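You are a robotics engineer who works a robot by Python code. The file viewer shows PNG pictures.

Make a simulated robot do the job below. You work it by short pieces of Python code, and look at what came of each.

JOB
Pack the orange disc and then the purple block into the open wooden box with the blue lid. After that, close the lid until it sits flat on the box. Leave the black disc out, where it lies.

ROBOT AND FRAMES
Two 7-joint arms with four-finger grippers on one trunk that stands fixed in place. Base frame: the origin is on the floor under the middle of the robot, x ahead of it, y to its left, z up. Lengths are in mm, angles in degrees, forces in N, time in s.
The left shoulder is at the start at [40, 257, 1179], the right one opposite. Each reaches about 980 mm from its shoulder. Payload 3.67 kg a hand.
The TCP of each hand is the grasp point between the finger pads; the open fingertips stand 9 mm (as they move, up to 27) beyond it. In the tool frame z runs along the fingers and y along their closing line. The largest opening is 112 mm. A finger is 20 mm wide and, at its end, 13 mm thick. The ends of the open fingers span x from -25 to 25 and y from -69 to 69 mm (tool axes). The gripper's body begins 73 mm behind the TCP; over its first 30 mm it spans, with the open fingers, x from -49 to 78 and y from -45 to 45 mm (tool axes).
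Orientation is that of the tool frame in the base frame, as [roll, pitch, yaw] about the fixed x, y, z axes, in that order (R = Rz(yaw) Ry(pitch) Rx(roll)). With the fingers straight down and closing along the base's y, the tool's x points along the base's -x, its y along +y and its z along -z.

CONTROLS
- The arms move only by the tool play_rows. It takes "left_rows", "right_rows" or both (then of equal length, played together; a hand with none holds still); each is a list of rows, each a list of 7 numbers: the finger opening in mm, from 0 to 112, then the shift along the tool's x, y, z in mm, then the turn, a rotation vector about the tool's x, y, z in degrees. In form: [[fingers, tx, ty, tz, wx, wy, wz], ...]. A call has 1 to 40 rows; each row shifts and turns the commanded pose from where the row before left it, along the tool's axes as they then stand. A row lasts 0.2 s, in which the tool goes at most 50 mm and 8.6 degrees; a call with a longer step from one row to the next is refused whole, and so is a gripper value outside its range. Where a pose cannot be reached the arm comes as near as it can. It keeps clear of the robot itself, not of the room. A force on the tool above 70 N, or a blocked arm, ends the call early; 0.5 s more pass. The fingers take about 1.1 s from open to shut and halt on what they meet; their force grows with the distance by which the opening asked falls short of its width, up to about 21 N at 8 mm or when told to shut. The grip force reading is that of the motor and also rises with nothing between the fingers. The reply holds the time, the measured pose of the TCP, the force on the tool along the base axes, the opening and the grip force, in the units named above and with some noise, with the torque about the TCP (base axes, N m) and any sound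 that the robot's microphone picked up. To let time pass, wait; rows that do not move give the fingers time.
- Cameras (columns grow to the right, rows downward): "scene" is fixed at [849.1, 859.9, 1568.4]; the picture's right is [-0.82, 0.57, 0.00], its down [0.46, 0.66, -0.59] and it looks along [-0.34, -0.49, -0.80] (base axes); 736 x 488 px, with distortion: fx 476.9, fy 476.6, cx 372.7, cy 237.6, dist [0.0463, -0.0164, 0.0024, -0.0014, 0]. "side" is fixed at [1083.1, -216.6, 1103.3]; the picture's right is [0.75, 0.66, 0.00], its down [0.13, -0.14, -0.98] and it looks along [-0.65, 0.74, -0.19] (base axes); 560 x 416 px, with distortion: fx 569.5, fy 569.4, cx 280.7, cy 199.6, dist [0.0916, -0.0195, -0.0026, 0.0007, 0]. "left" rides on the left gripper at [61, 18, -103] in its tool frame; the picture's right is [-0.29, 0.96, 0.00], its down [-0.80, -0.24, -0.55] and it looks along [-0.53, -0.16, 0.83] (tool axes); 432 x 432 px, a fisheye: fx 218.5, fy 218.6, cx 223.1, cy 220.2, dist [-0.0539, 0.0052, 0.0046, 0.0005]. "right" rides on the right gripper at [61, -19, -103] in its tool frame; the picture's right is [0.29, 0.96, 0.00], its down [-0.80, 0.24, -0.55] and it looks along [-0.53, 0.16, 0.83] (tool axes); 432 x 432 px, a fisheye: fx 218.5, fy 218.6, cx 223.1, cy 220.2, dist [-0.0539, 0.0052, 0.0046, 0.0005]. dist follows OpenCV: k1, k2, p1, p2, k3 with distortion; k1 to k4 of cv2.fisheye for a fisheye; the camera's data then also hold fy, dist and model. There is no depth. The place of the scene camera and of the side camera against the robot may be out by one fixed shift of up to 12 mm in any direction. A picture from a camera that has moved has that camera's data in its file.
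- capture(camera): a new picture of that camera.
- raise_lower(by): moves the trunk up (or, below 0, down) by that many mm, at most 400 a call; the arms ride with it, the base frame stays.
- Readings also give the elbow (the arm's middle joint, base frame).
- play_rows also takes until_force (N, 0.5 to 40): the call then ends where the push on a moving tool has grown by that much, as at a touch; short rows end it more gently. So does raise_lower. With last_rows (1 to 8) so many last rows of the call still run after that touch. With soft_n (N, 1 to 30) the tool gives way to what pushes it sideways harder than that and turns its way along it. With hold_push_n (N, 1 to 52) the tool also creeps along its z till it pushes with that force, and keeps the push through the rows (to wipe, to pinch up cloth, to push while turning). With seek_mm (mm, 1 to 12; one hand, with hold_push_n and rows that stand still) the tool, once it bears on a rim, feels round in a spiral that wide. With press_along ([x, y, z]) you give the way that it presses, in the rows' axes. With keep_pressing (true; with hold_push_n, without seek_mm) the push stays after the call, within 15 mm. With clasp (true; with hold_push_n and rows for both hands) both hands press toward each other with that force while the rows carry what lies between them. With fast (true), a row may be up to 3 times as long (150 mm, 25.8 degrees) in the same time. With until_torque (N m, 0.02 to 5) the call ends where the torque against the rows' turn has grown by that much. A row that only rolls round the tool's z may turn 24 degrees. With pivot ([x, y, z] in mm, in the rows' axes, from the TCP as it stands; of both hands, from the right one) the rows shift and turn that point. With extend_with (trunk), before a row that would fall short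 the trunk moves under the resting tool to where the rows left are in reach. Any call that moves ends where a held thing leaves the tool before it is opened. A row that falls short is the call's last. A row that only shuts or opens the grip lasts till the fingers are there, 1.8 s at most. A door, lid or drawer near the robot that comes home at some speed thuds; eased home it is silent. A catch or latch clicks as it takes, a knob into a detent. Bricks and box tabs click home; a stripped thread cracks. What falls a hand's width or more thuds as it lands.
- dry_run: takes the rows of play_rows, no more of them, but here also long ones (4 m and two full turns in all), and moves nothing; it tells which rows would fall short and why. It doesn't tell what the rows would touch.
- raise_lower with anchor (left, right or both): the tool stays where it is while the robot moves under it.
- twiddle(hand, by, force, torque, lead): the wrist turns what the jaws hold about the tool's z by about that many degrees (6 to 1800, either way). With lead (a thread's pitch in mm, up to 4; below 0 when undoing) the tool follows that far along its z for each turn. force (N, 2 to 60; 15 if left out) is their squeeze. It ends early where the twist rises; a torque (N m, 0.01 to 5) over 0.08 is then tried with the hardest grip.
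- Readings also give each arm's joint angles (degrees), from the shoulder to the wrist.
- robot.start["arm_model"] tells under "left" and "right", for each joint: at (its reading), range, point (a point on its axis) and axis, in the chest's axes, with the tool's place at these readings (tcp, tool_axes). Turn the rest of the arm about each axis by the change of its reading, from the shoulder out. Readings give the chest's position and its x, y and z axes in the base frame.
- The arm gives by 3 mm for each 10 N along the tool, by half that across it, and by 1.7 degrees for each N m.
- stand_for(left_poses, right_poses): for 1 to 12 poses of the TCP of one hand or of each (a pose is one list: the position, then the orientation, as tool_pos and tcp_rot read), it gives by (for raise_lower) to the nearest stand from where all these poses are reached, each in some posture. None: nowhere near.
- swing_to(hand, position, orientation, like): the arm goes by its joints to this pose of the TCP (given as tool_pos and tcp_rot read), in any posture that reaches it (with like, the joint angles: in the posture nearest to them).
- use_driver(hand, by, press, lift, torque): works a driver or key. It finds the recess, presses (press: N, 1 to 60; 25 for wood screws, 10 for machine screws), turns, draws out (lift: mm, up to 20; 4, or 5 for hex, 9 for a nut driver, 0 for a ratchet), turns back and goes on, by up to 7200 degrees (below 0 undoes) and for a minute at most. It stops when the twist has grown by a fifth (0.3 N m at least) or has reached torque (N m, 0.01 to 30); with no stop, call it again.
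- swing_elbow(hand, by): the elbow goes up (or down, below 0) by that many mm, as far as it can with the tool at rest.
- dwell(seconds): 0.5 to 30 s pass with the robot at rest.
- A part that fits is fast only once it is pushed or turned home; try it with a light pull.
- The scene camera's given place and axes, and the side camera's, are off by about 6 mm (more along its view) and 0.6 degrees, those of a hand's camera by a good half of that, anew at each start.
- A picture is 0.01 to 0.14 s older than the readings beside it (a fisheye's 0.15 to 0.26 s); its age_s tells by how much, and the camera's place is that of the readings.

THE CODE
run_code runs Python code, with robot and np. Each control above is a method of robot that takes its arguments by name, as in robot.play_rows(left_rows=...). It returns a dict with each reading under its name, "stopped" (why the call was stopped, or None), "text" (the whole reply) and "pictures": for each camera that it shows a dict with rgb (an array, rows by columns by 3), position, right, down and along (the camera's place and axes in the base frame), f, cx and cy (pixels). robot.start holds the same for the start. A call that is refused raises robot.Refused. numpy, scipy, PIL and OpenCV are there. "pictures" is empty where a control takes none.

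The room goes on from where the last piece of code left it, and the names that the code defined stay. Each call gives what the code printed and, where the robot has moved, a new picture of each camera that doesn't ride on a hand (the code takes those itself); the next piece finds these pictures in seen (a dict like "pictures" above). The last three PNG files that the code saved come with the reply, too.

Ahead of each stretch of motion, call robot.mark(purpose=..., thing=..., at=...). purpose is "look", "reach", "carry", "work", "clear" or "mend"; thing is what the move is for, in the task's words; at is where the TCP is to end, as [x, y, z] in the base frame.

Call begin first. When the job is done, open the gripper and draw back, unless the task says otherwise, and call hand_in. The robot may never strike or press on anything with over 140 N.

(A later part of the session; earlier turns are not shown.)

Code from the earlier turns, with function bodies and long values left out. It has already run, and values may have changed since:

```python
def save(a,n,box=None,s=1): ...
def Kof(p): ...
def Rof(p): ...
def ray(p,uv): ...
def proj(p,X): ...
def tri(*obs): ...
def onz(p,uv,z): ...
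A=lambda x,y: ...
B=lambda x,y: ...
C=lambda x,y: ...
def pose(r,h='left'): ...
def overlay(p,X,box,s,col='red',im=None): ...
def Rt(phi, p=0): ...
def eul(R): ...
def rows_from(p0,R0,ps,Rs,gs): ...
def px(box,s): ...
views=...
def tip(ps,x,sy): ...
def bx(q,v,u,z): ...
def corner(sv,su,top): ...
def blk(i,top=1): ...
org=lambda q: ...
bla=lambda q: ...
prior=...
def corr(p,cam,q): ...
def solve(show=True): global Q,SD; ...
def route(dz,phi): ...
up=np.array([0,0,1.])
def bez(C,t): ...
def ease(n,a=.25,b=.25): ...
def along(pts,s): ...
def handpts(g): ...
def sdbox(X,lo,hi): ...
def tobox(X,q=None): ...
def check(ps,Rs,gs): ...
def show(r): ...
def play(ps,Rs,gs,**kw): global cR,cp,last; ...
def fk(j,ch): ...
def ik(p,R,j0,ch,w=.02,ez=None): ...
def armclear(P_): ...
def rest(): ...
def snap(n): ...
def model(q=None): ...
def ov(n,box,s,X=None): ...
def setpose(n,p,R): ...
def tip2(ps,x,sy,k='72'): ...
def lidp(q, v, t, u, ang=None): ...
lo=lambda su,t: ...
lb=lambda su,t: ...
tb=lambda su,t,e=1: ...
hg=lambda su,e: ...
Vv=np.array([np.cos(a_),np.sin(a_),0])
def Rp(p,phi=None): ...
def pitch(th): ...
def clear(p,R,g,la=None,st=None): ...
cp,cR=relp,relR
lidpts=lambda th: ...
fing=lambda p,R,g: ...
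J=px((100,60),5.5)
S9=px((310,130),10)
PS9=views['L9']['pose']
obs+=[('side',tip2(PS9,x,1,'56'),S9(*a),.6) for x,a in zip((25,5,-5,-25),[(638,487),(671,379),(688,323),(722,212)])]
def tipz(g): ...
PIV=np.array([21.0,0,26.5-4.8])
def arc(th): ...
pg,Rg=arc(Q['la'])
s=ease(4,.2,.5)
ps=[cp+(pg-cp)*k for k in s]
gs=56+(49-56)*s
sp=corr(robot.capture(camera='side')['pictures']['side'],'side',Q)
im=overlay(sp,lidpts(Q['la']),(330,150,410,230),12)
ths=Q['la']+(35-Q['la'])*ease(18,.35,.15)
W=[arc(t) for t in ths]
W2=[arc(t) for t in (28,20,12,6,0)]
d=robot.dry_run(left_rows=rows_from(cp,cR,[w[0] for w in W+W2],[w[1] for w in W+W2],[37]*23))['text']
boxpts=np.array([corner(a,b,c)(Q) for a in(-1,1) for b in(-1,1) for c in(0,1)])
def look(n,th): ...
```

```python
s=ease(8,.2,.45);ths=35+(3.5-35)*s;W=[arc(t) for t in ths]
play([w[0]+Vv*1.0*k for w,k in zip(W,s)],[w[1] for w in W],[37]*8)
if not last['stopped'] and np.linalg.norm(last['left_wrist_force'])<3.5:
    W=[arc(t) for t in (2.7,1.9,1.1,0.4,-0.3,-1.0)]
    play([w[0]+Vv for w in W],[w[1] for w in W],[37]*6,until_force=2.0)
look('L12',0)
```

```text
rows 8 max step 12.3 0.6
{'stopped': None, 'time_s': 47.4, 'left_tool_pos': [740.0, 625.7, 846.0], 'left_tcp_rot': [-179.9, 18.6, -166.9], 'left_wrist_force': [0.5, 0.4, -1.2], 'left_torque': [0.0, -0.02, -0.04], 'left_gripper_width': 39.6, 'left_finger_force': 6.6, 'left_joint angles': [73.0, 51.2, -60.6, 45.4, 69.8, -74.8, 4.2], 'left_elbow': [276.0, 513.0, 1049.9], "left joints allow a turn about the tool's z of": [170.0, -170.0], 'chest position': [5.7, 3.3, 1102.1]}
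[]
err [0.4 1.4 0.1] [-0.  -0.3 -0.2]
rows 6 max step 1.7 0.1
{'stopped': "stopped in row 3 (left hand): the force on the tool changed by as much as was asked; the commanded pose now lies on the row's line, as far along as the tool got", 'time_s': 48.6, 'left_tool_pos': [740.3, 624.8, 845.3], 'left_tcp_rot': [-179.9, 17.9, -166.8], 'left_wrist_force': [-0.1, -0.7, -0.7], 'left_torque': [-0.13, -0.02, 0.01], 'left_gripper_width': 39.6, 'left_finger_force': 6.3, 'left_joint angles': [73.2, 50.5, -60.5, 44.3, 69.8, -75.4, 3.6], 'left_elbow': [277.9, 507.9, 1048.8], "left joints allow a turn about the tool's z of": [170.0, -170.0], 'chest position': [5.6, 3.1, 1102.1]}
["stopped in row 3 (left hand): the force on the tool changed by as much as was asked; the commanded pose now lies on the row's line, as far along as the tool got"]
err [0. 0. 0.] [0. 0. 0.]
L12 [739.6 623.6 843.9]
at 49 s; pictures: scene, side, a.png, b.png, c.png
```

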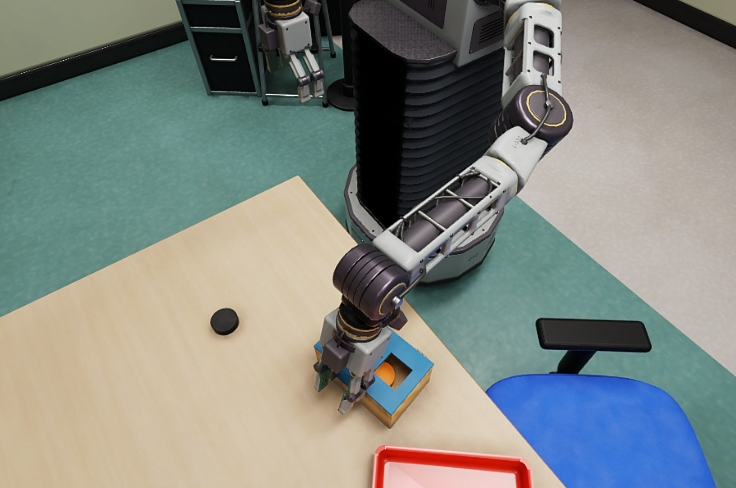

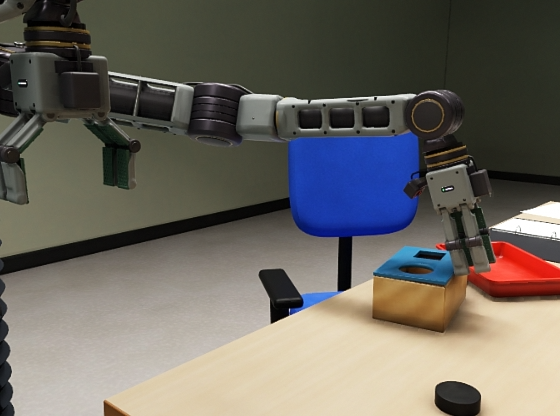

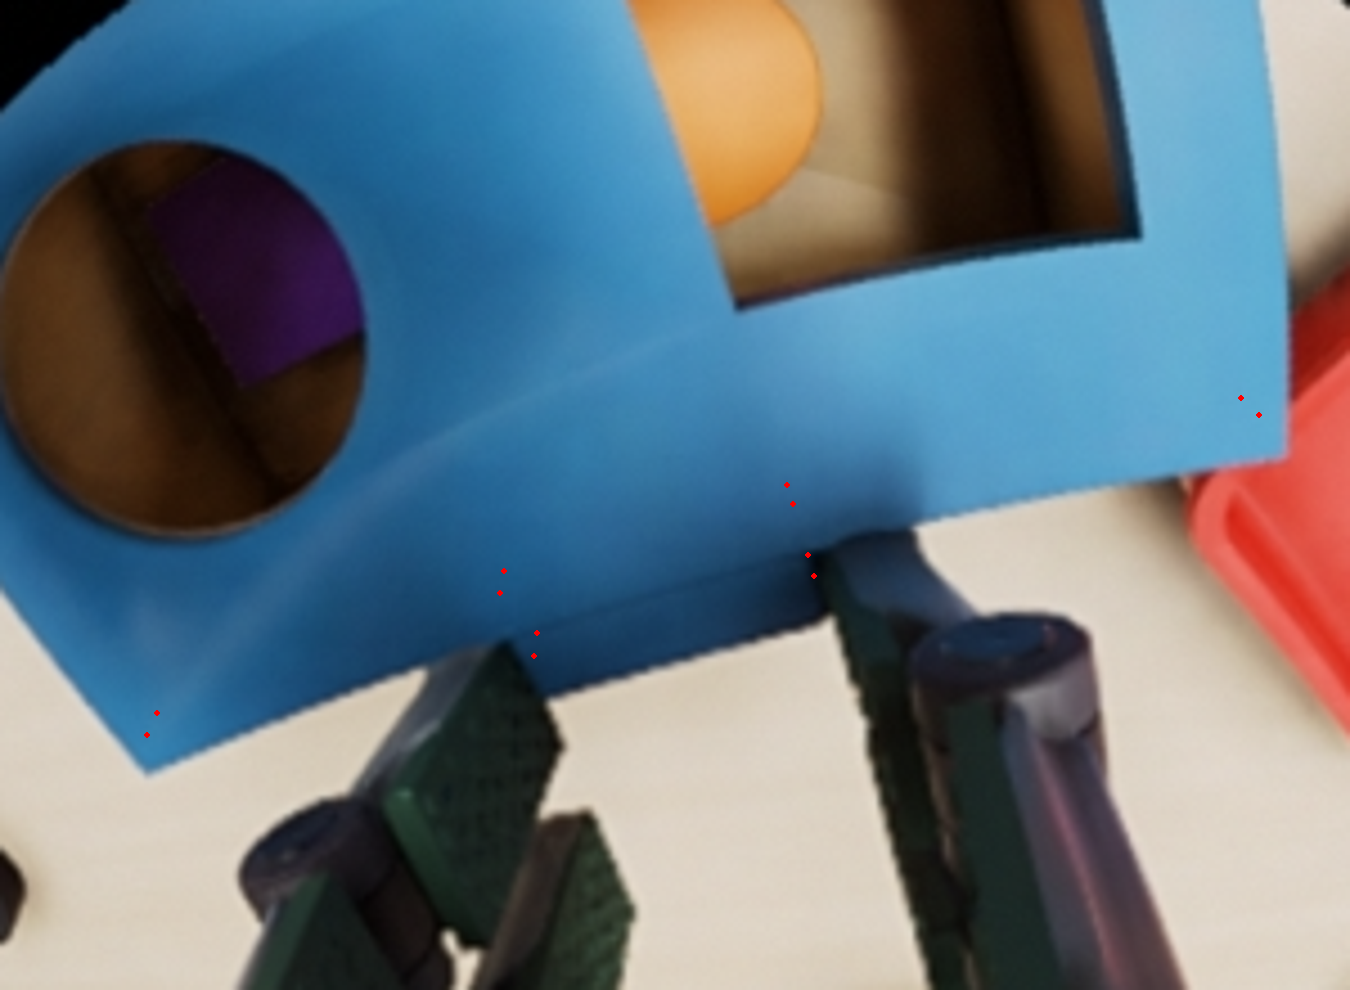

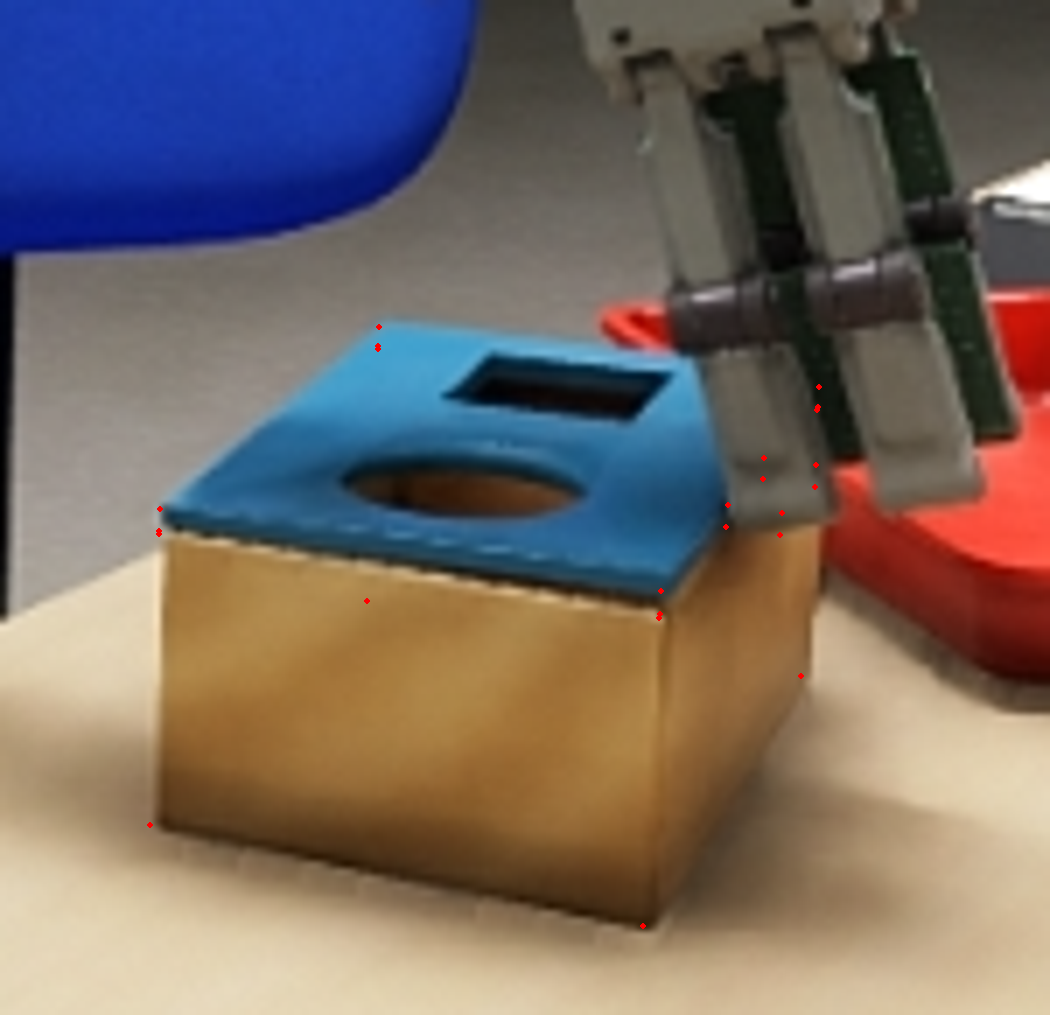

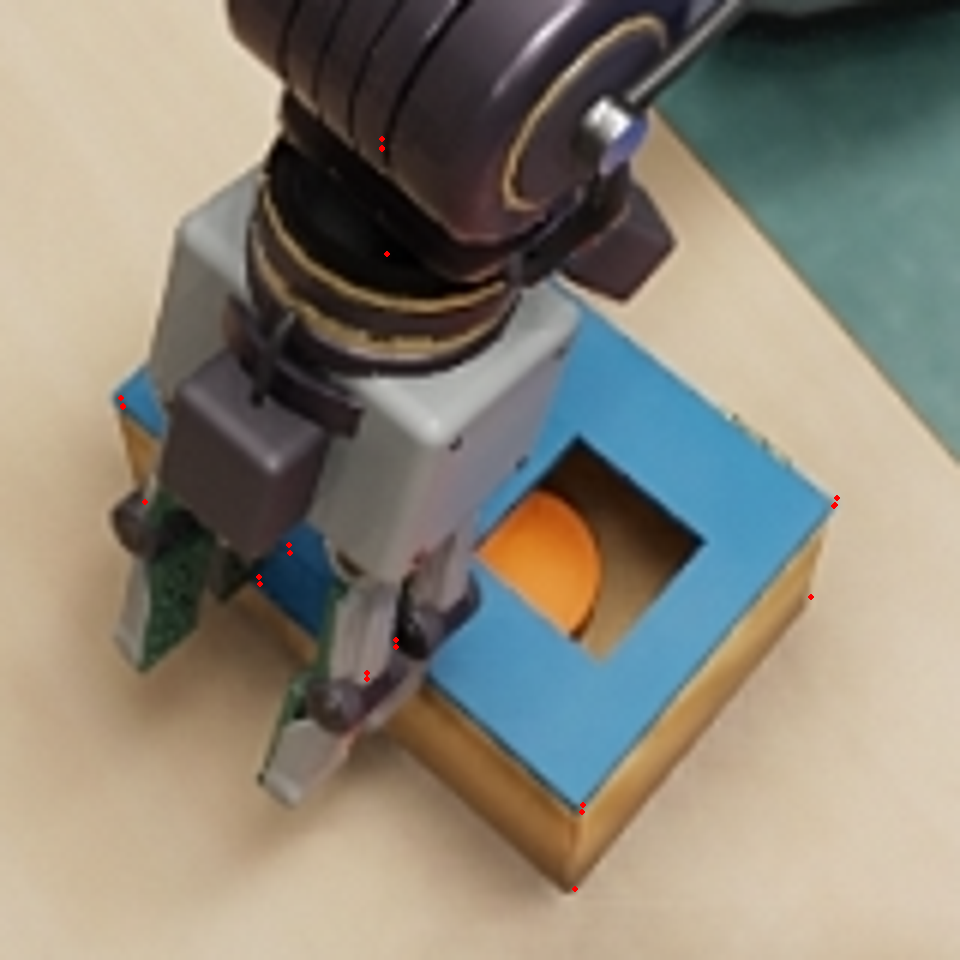

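```python
p_,R_=arc(2.6);cR=R_;cp=p_+Vv;print(cp)
ps=[cp+(-up*1.3+Vv*.15)*k for k in range(1,6)]
play(ps,[cR]*5,[37]*5,until_force=4.0)
look('L13',0)
```

```text
[739.79920165 624.3720095  844.07293472]
rows 5 max step 1.3 0.0
{'stopped': "stopped in row 5 (left hand): the force on the tool changed by as much as was asked; the commanded pose now lies on the row's line, as far along as the tool got", 'time_s': 50.3, 'left_tool_pos': [741.5, 624.7, 841.2], 'left_tcp_rot': [-179.9, 17.9, -166.9], 'left_wrist_force': [1.3, 0.2, 1.3], 'left_torque': [-0.01, 0.0, -0.04], 'left_gripper_width': 39.6, 'left_finger_force': 6.5, 'left_joint angles': [72.9, 50.3, -60.4, 44.0, 69.7, -75.1, 3.5], 'left_elbow': [280.2, 512.6, 1045.6], "left joints allow a turn about the tool's z of": [170.0, -170.0], 'chest position': [5.7, 3.1, 1102.1]}
['heard: thud', "stopped in row 5 (left hand): the force on the tool changed by as much as was asked; the commanded pose now lies on the row's line, as far along as the tool got"]
err [0. 0. 0.] [0. 0. 0.]
L13 [741.3 623.6 841. ]
at 50 s; pictures: scene, side, a.png, b.png, c.png
```

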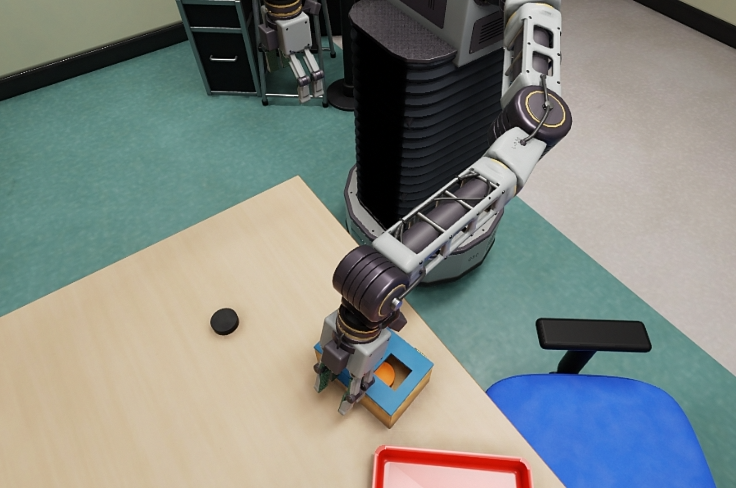

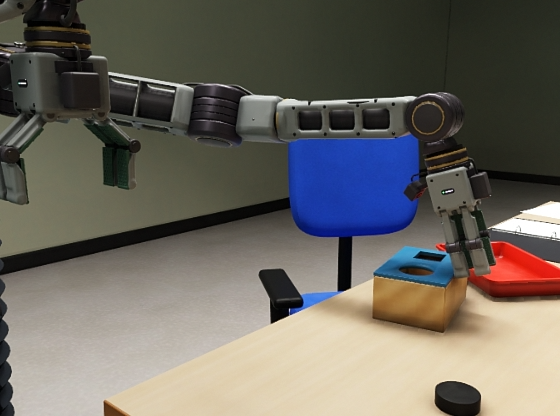

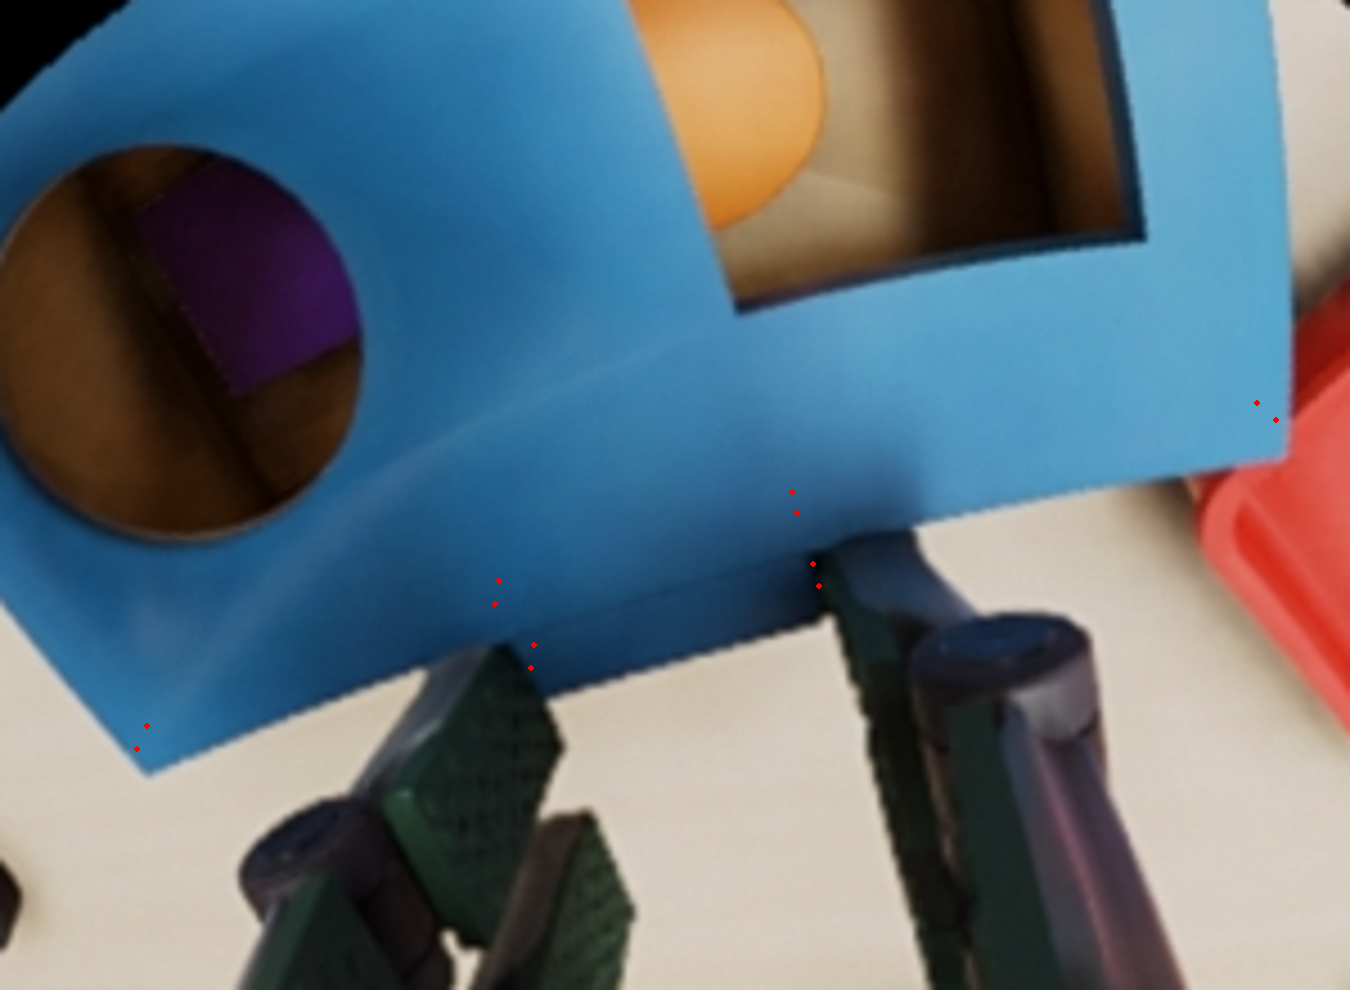

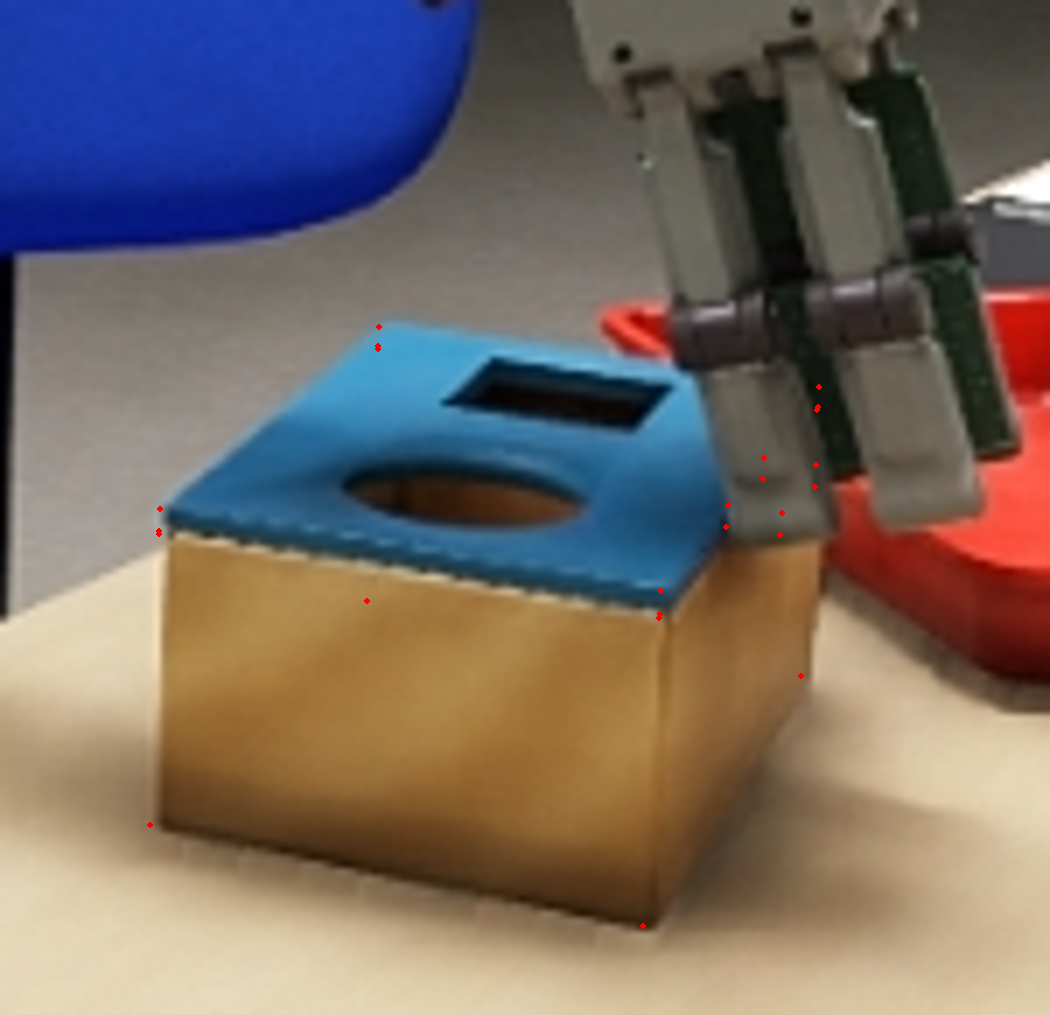

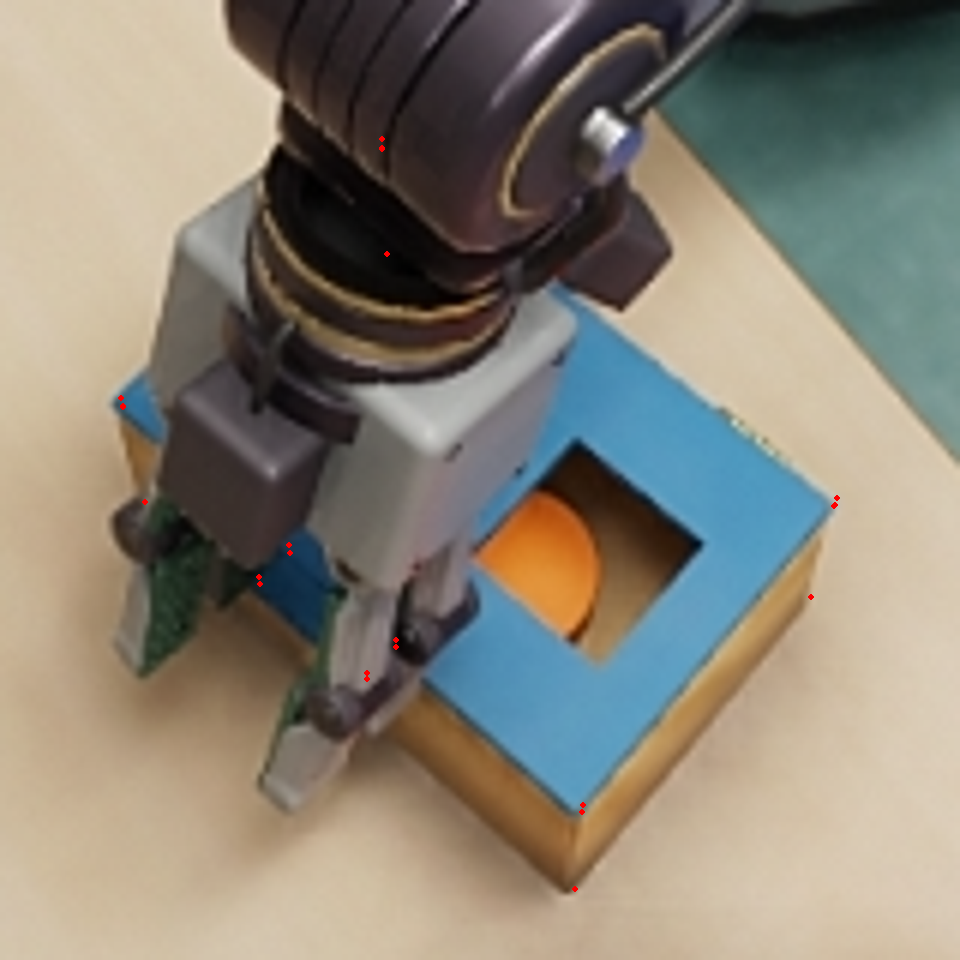

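```python
cp=np.array([740.8,624.5,841.]);cR=R_
end=cp+up*140-Vv*45
robot.mark(purpose='clear',thing='blue lid',at=[float(x) for x in end.round(1)])
n=10;s=ease(n,.35,.3);ps=along(bez([cp,cp+Vv*10+up*18,cp+up*80,end],np.linspace(0,1,200)),s);gs=52+(90-52)*np.clip((np.arange(n)-1)/6,0,1)
print(np.c_[ps,[clear(p-Vv*2.5,cR,g,0) for p,g in zip(ps,gs)]].round(1))
d=robot.dry_run(left_rows=rows_from(cp,cR,ps,[cR]*n,gs))['text'];print(d);assert 'every row' in d
play([cp],[cR],[52])
play(ps,[cR]*n,gs)
snap('L14');save(views['L14']['p']['rgb'],'a.png',None,2.5)
save(robot.capture(camera='side')['pictures']['side']['rgb'],'b.png',(350,220,500,416),6)
save(robot.capture(camera='scene')['pictures']['scene']['rgb'],'c.png',(190,250,490,460),4)
```

```text
[[742.1 624.8 843.9   6.2   4.3   5.9]
 [744.  625.2 853.3  14.8  10.    9.3]
 [743.8 625.2 869.4  30.5  24.8  25.6]
 [740.1 624.3 890.7  52.1  46.3  47.8]
 [733.7 622.8 912.2  74.7  68.8  70.7]
 [725.3 620.8 933.   97.1  90.9  93.7]
 [715.1 618.4 952.9 119.7 112.3 117. ]
 [705.5 616.2 968.8 137.4 130.  136.9]
 [699.2 614.7 978.  146.5 139.2 147.4]
 [697.  614.2 981.  149.5 142.2 150.8]]
every row is in reach
rows 1 max step 0.0 0.0
{'stopped': None, 'time_s': 51.6, 'left_tool_pos': [741.1, 623.2, 841.0], 'left_tcp_rot': [-179.9, 17.8, -166.9], 'left_wrist_force': [0.8, -1.1, 0.3], 'left_mean force': [0.16, 0.22, 0.21], 'left_torque': [-0.01, -0.03, -0.01], 'left_gripper_width': 51.8, 'left_finger_force': 0.0, 'left_joint angles': [73.0, 50.1, -60.4, 43.6, 69.7, -75.1, 3.3], 'left_elbow': [282.2, 509.3, 1045.9], "left joints allow a turn about the tool's z of": [170.0, -170.0], 'chest position': [5.6, 3.2, 1102.1]}
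[]
err [ 0.3 -1.3  0. ] [-0.2  0.4 -0.2]
rows 10 max step 22.5 0.0
{'stopped': None, 'time_s': 54.1, 'left_tool_pos': [697.1, 613.0, 980.0], 'left_tcp_rot': [179.9, 18.0, -166.6], 'left_wrist_force': [0.8, -1.0, -0.6], 'left_torque': [-0.03, -0.02, 0.06], 'left_gripper_width': 89.4, 'left_finger_force': 0.0, 'left_joint angles': [79.2, 59.4, -57.3, 61.0, 69.7, -89.5, 10.2], 'left_elbow': [241.1, 543.6, 1084.5], "left joints allow a turn about the tool's z of": [180.0, -160.0], 'chest position': [5.6, 3.8, 1105.1]}
[]
err [ 0.1 -1.2 -1. ] [0.  0.3 0.1]
L14 [696.6 613.9 980.4]
at 54 s; pictures: scene, side, a.png, b.png, c.png
```

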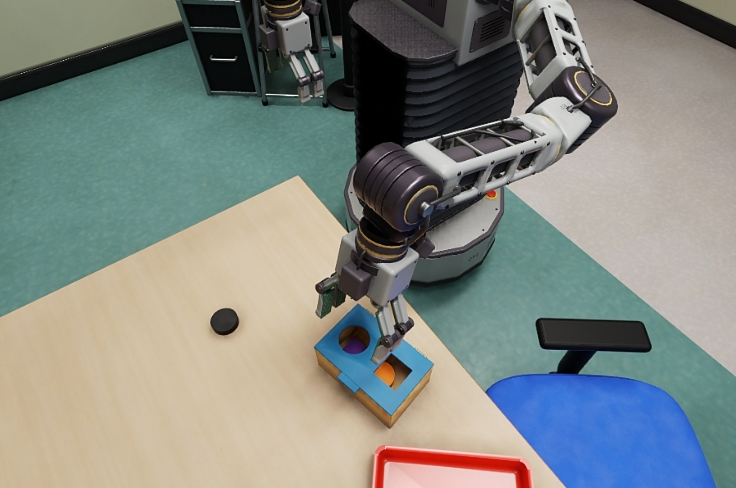

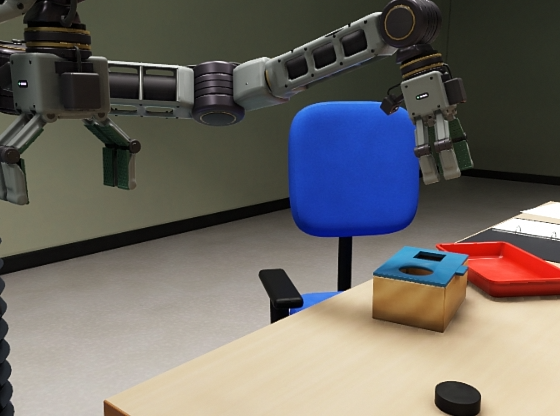

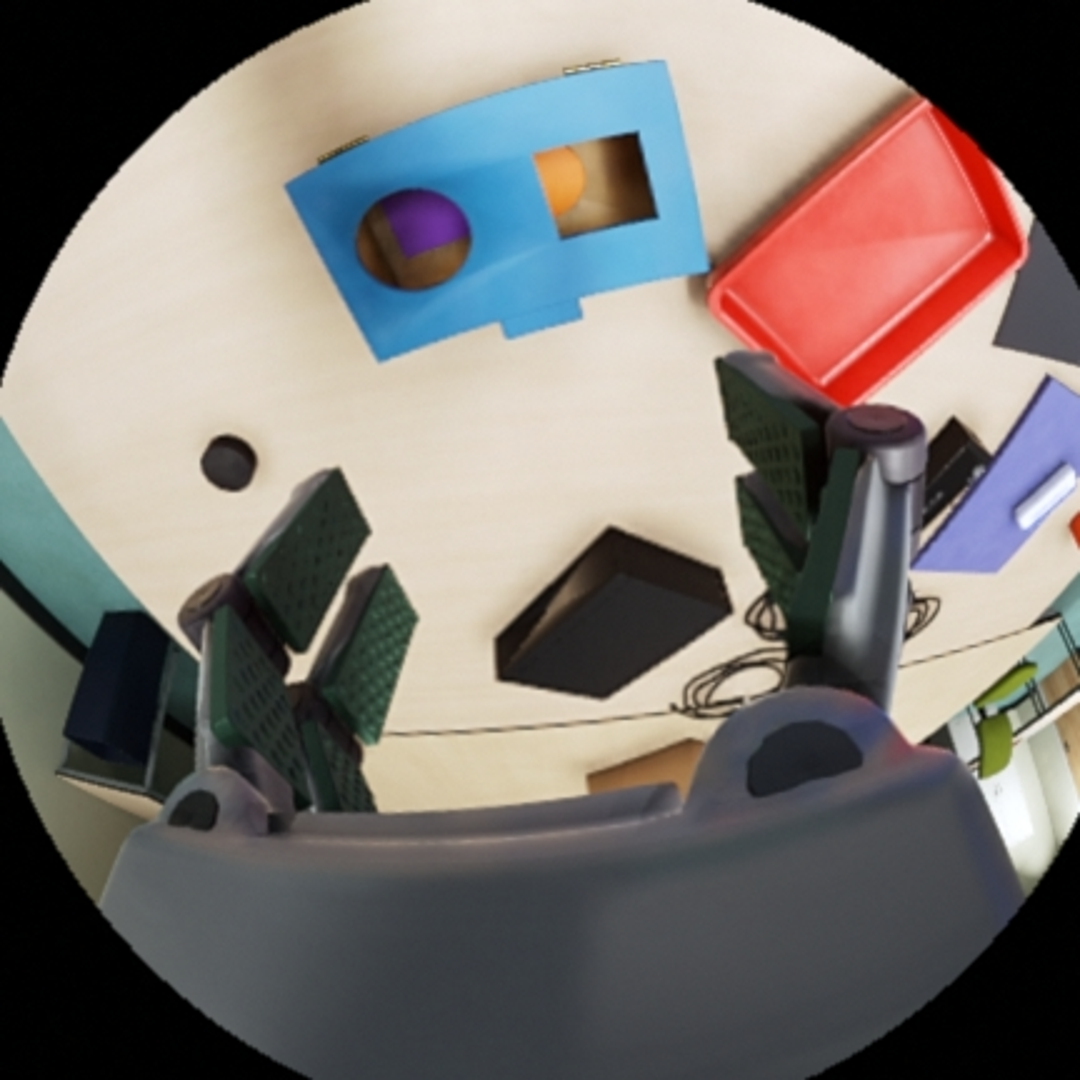

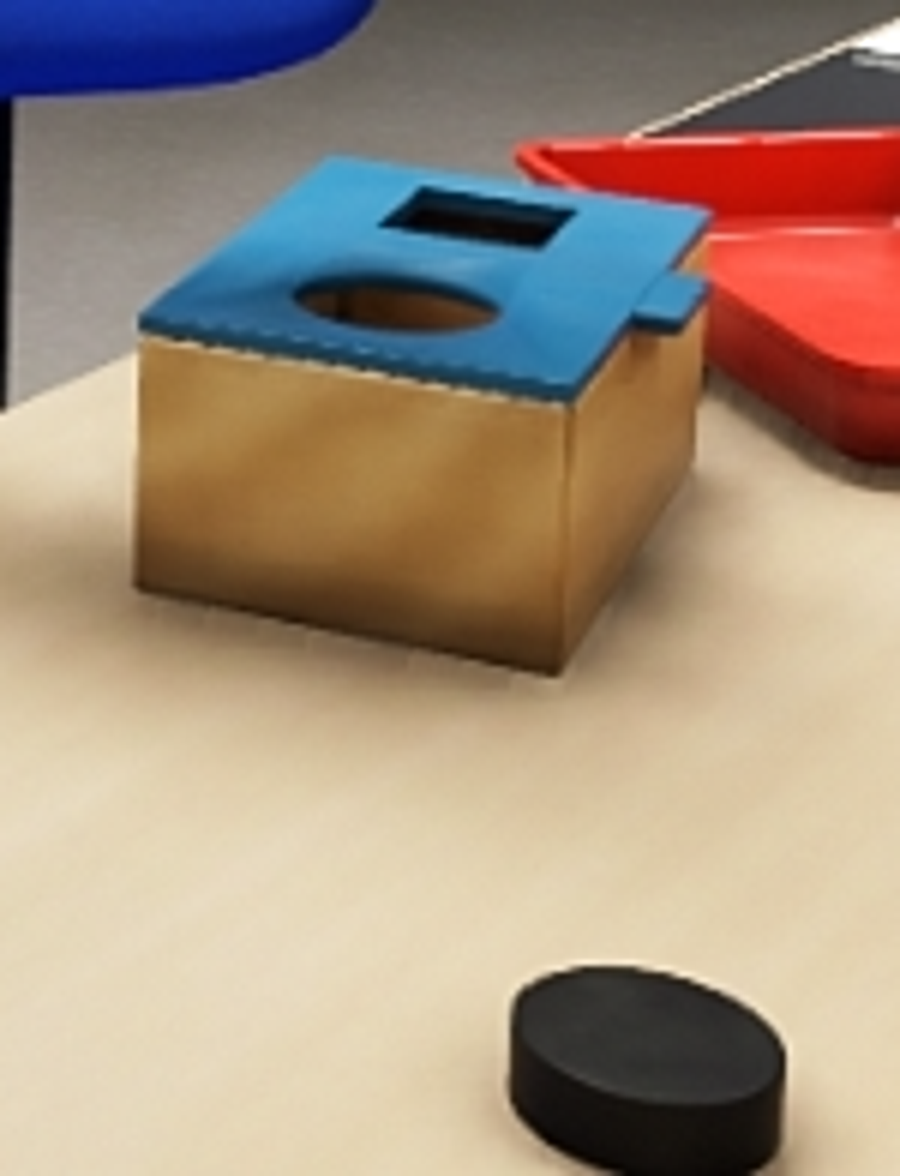

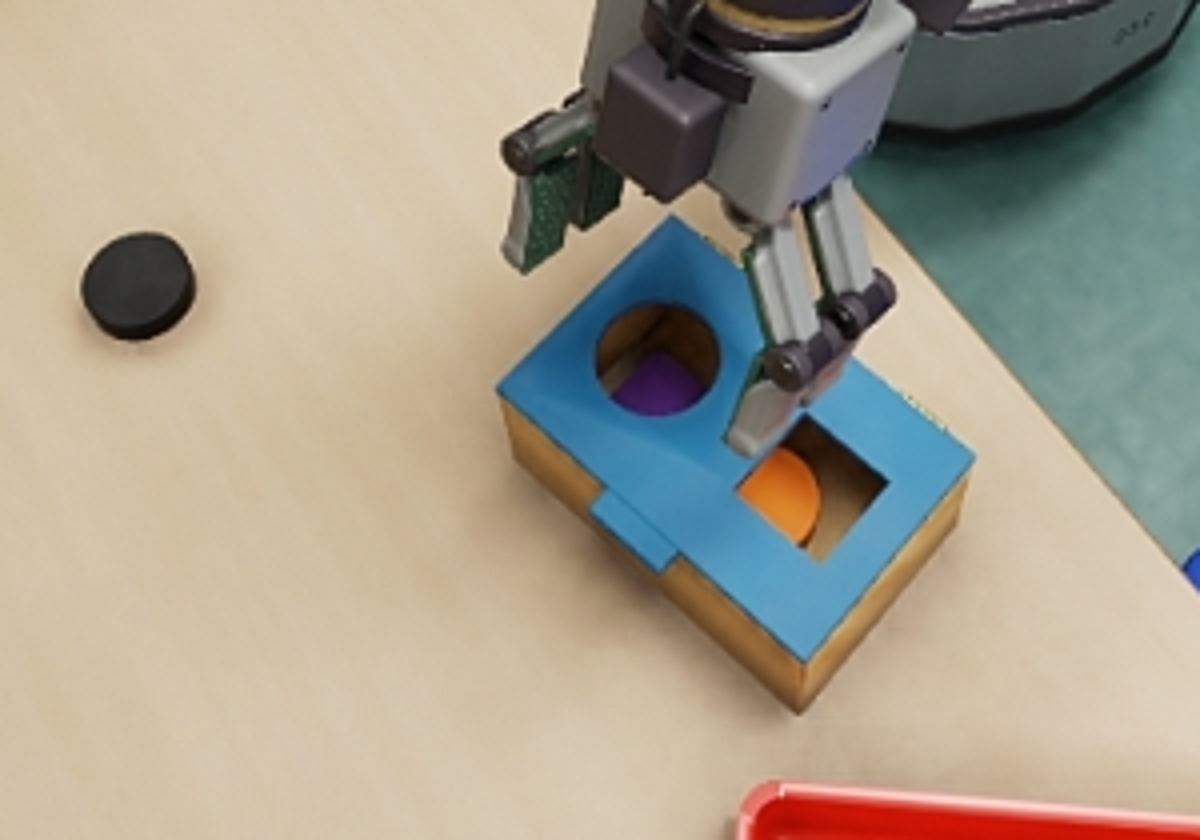

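Request:
hand_in()

```text
Handed in.
```

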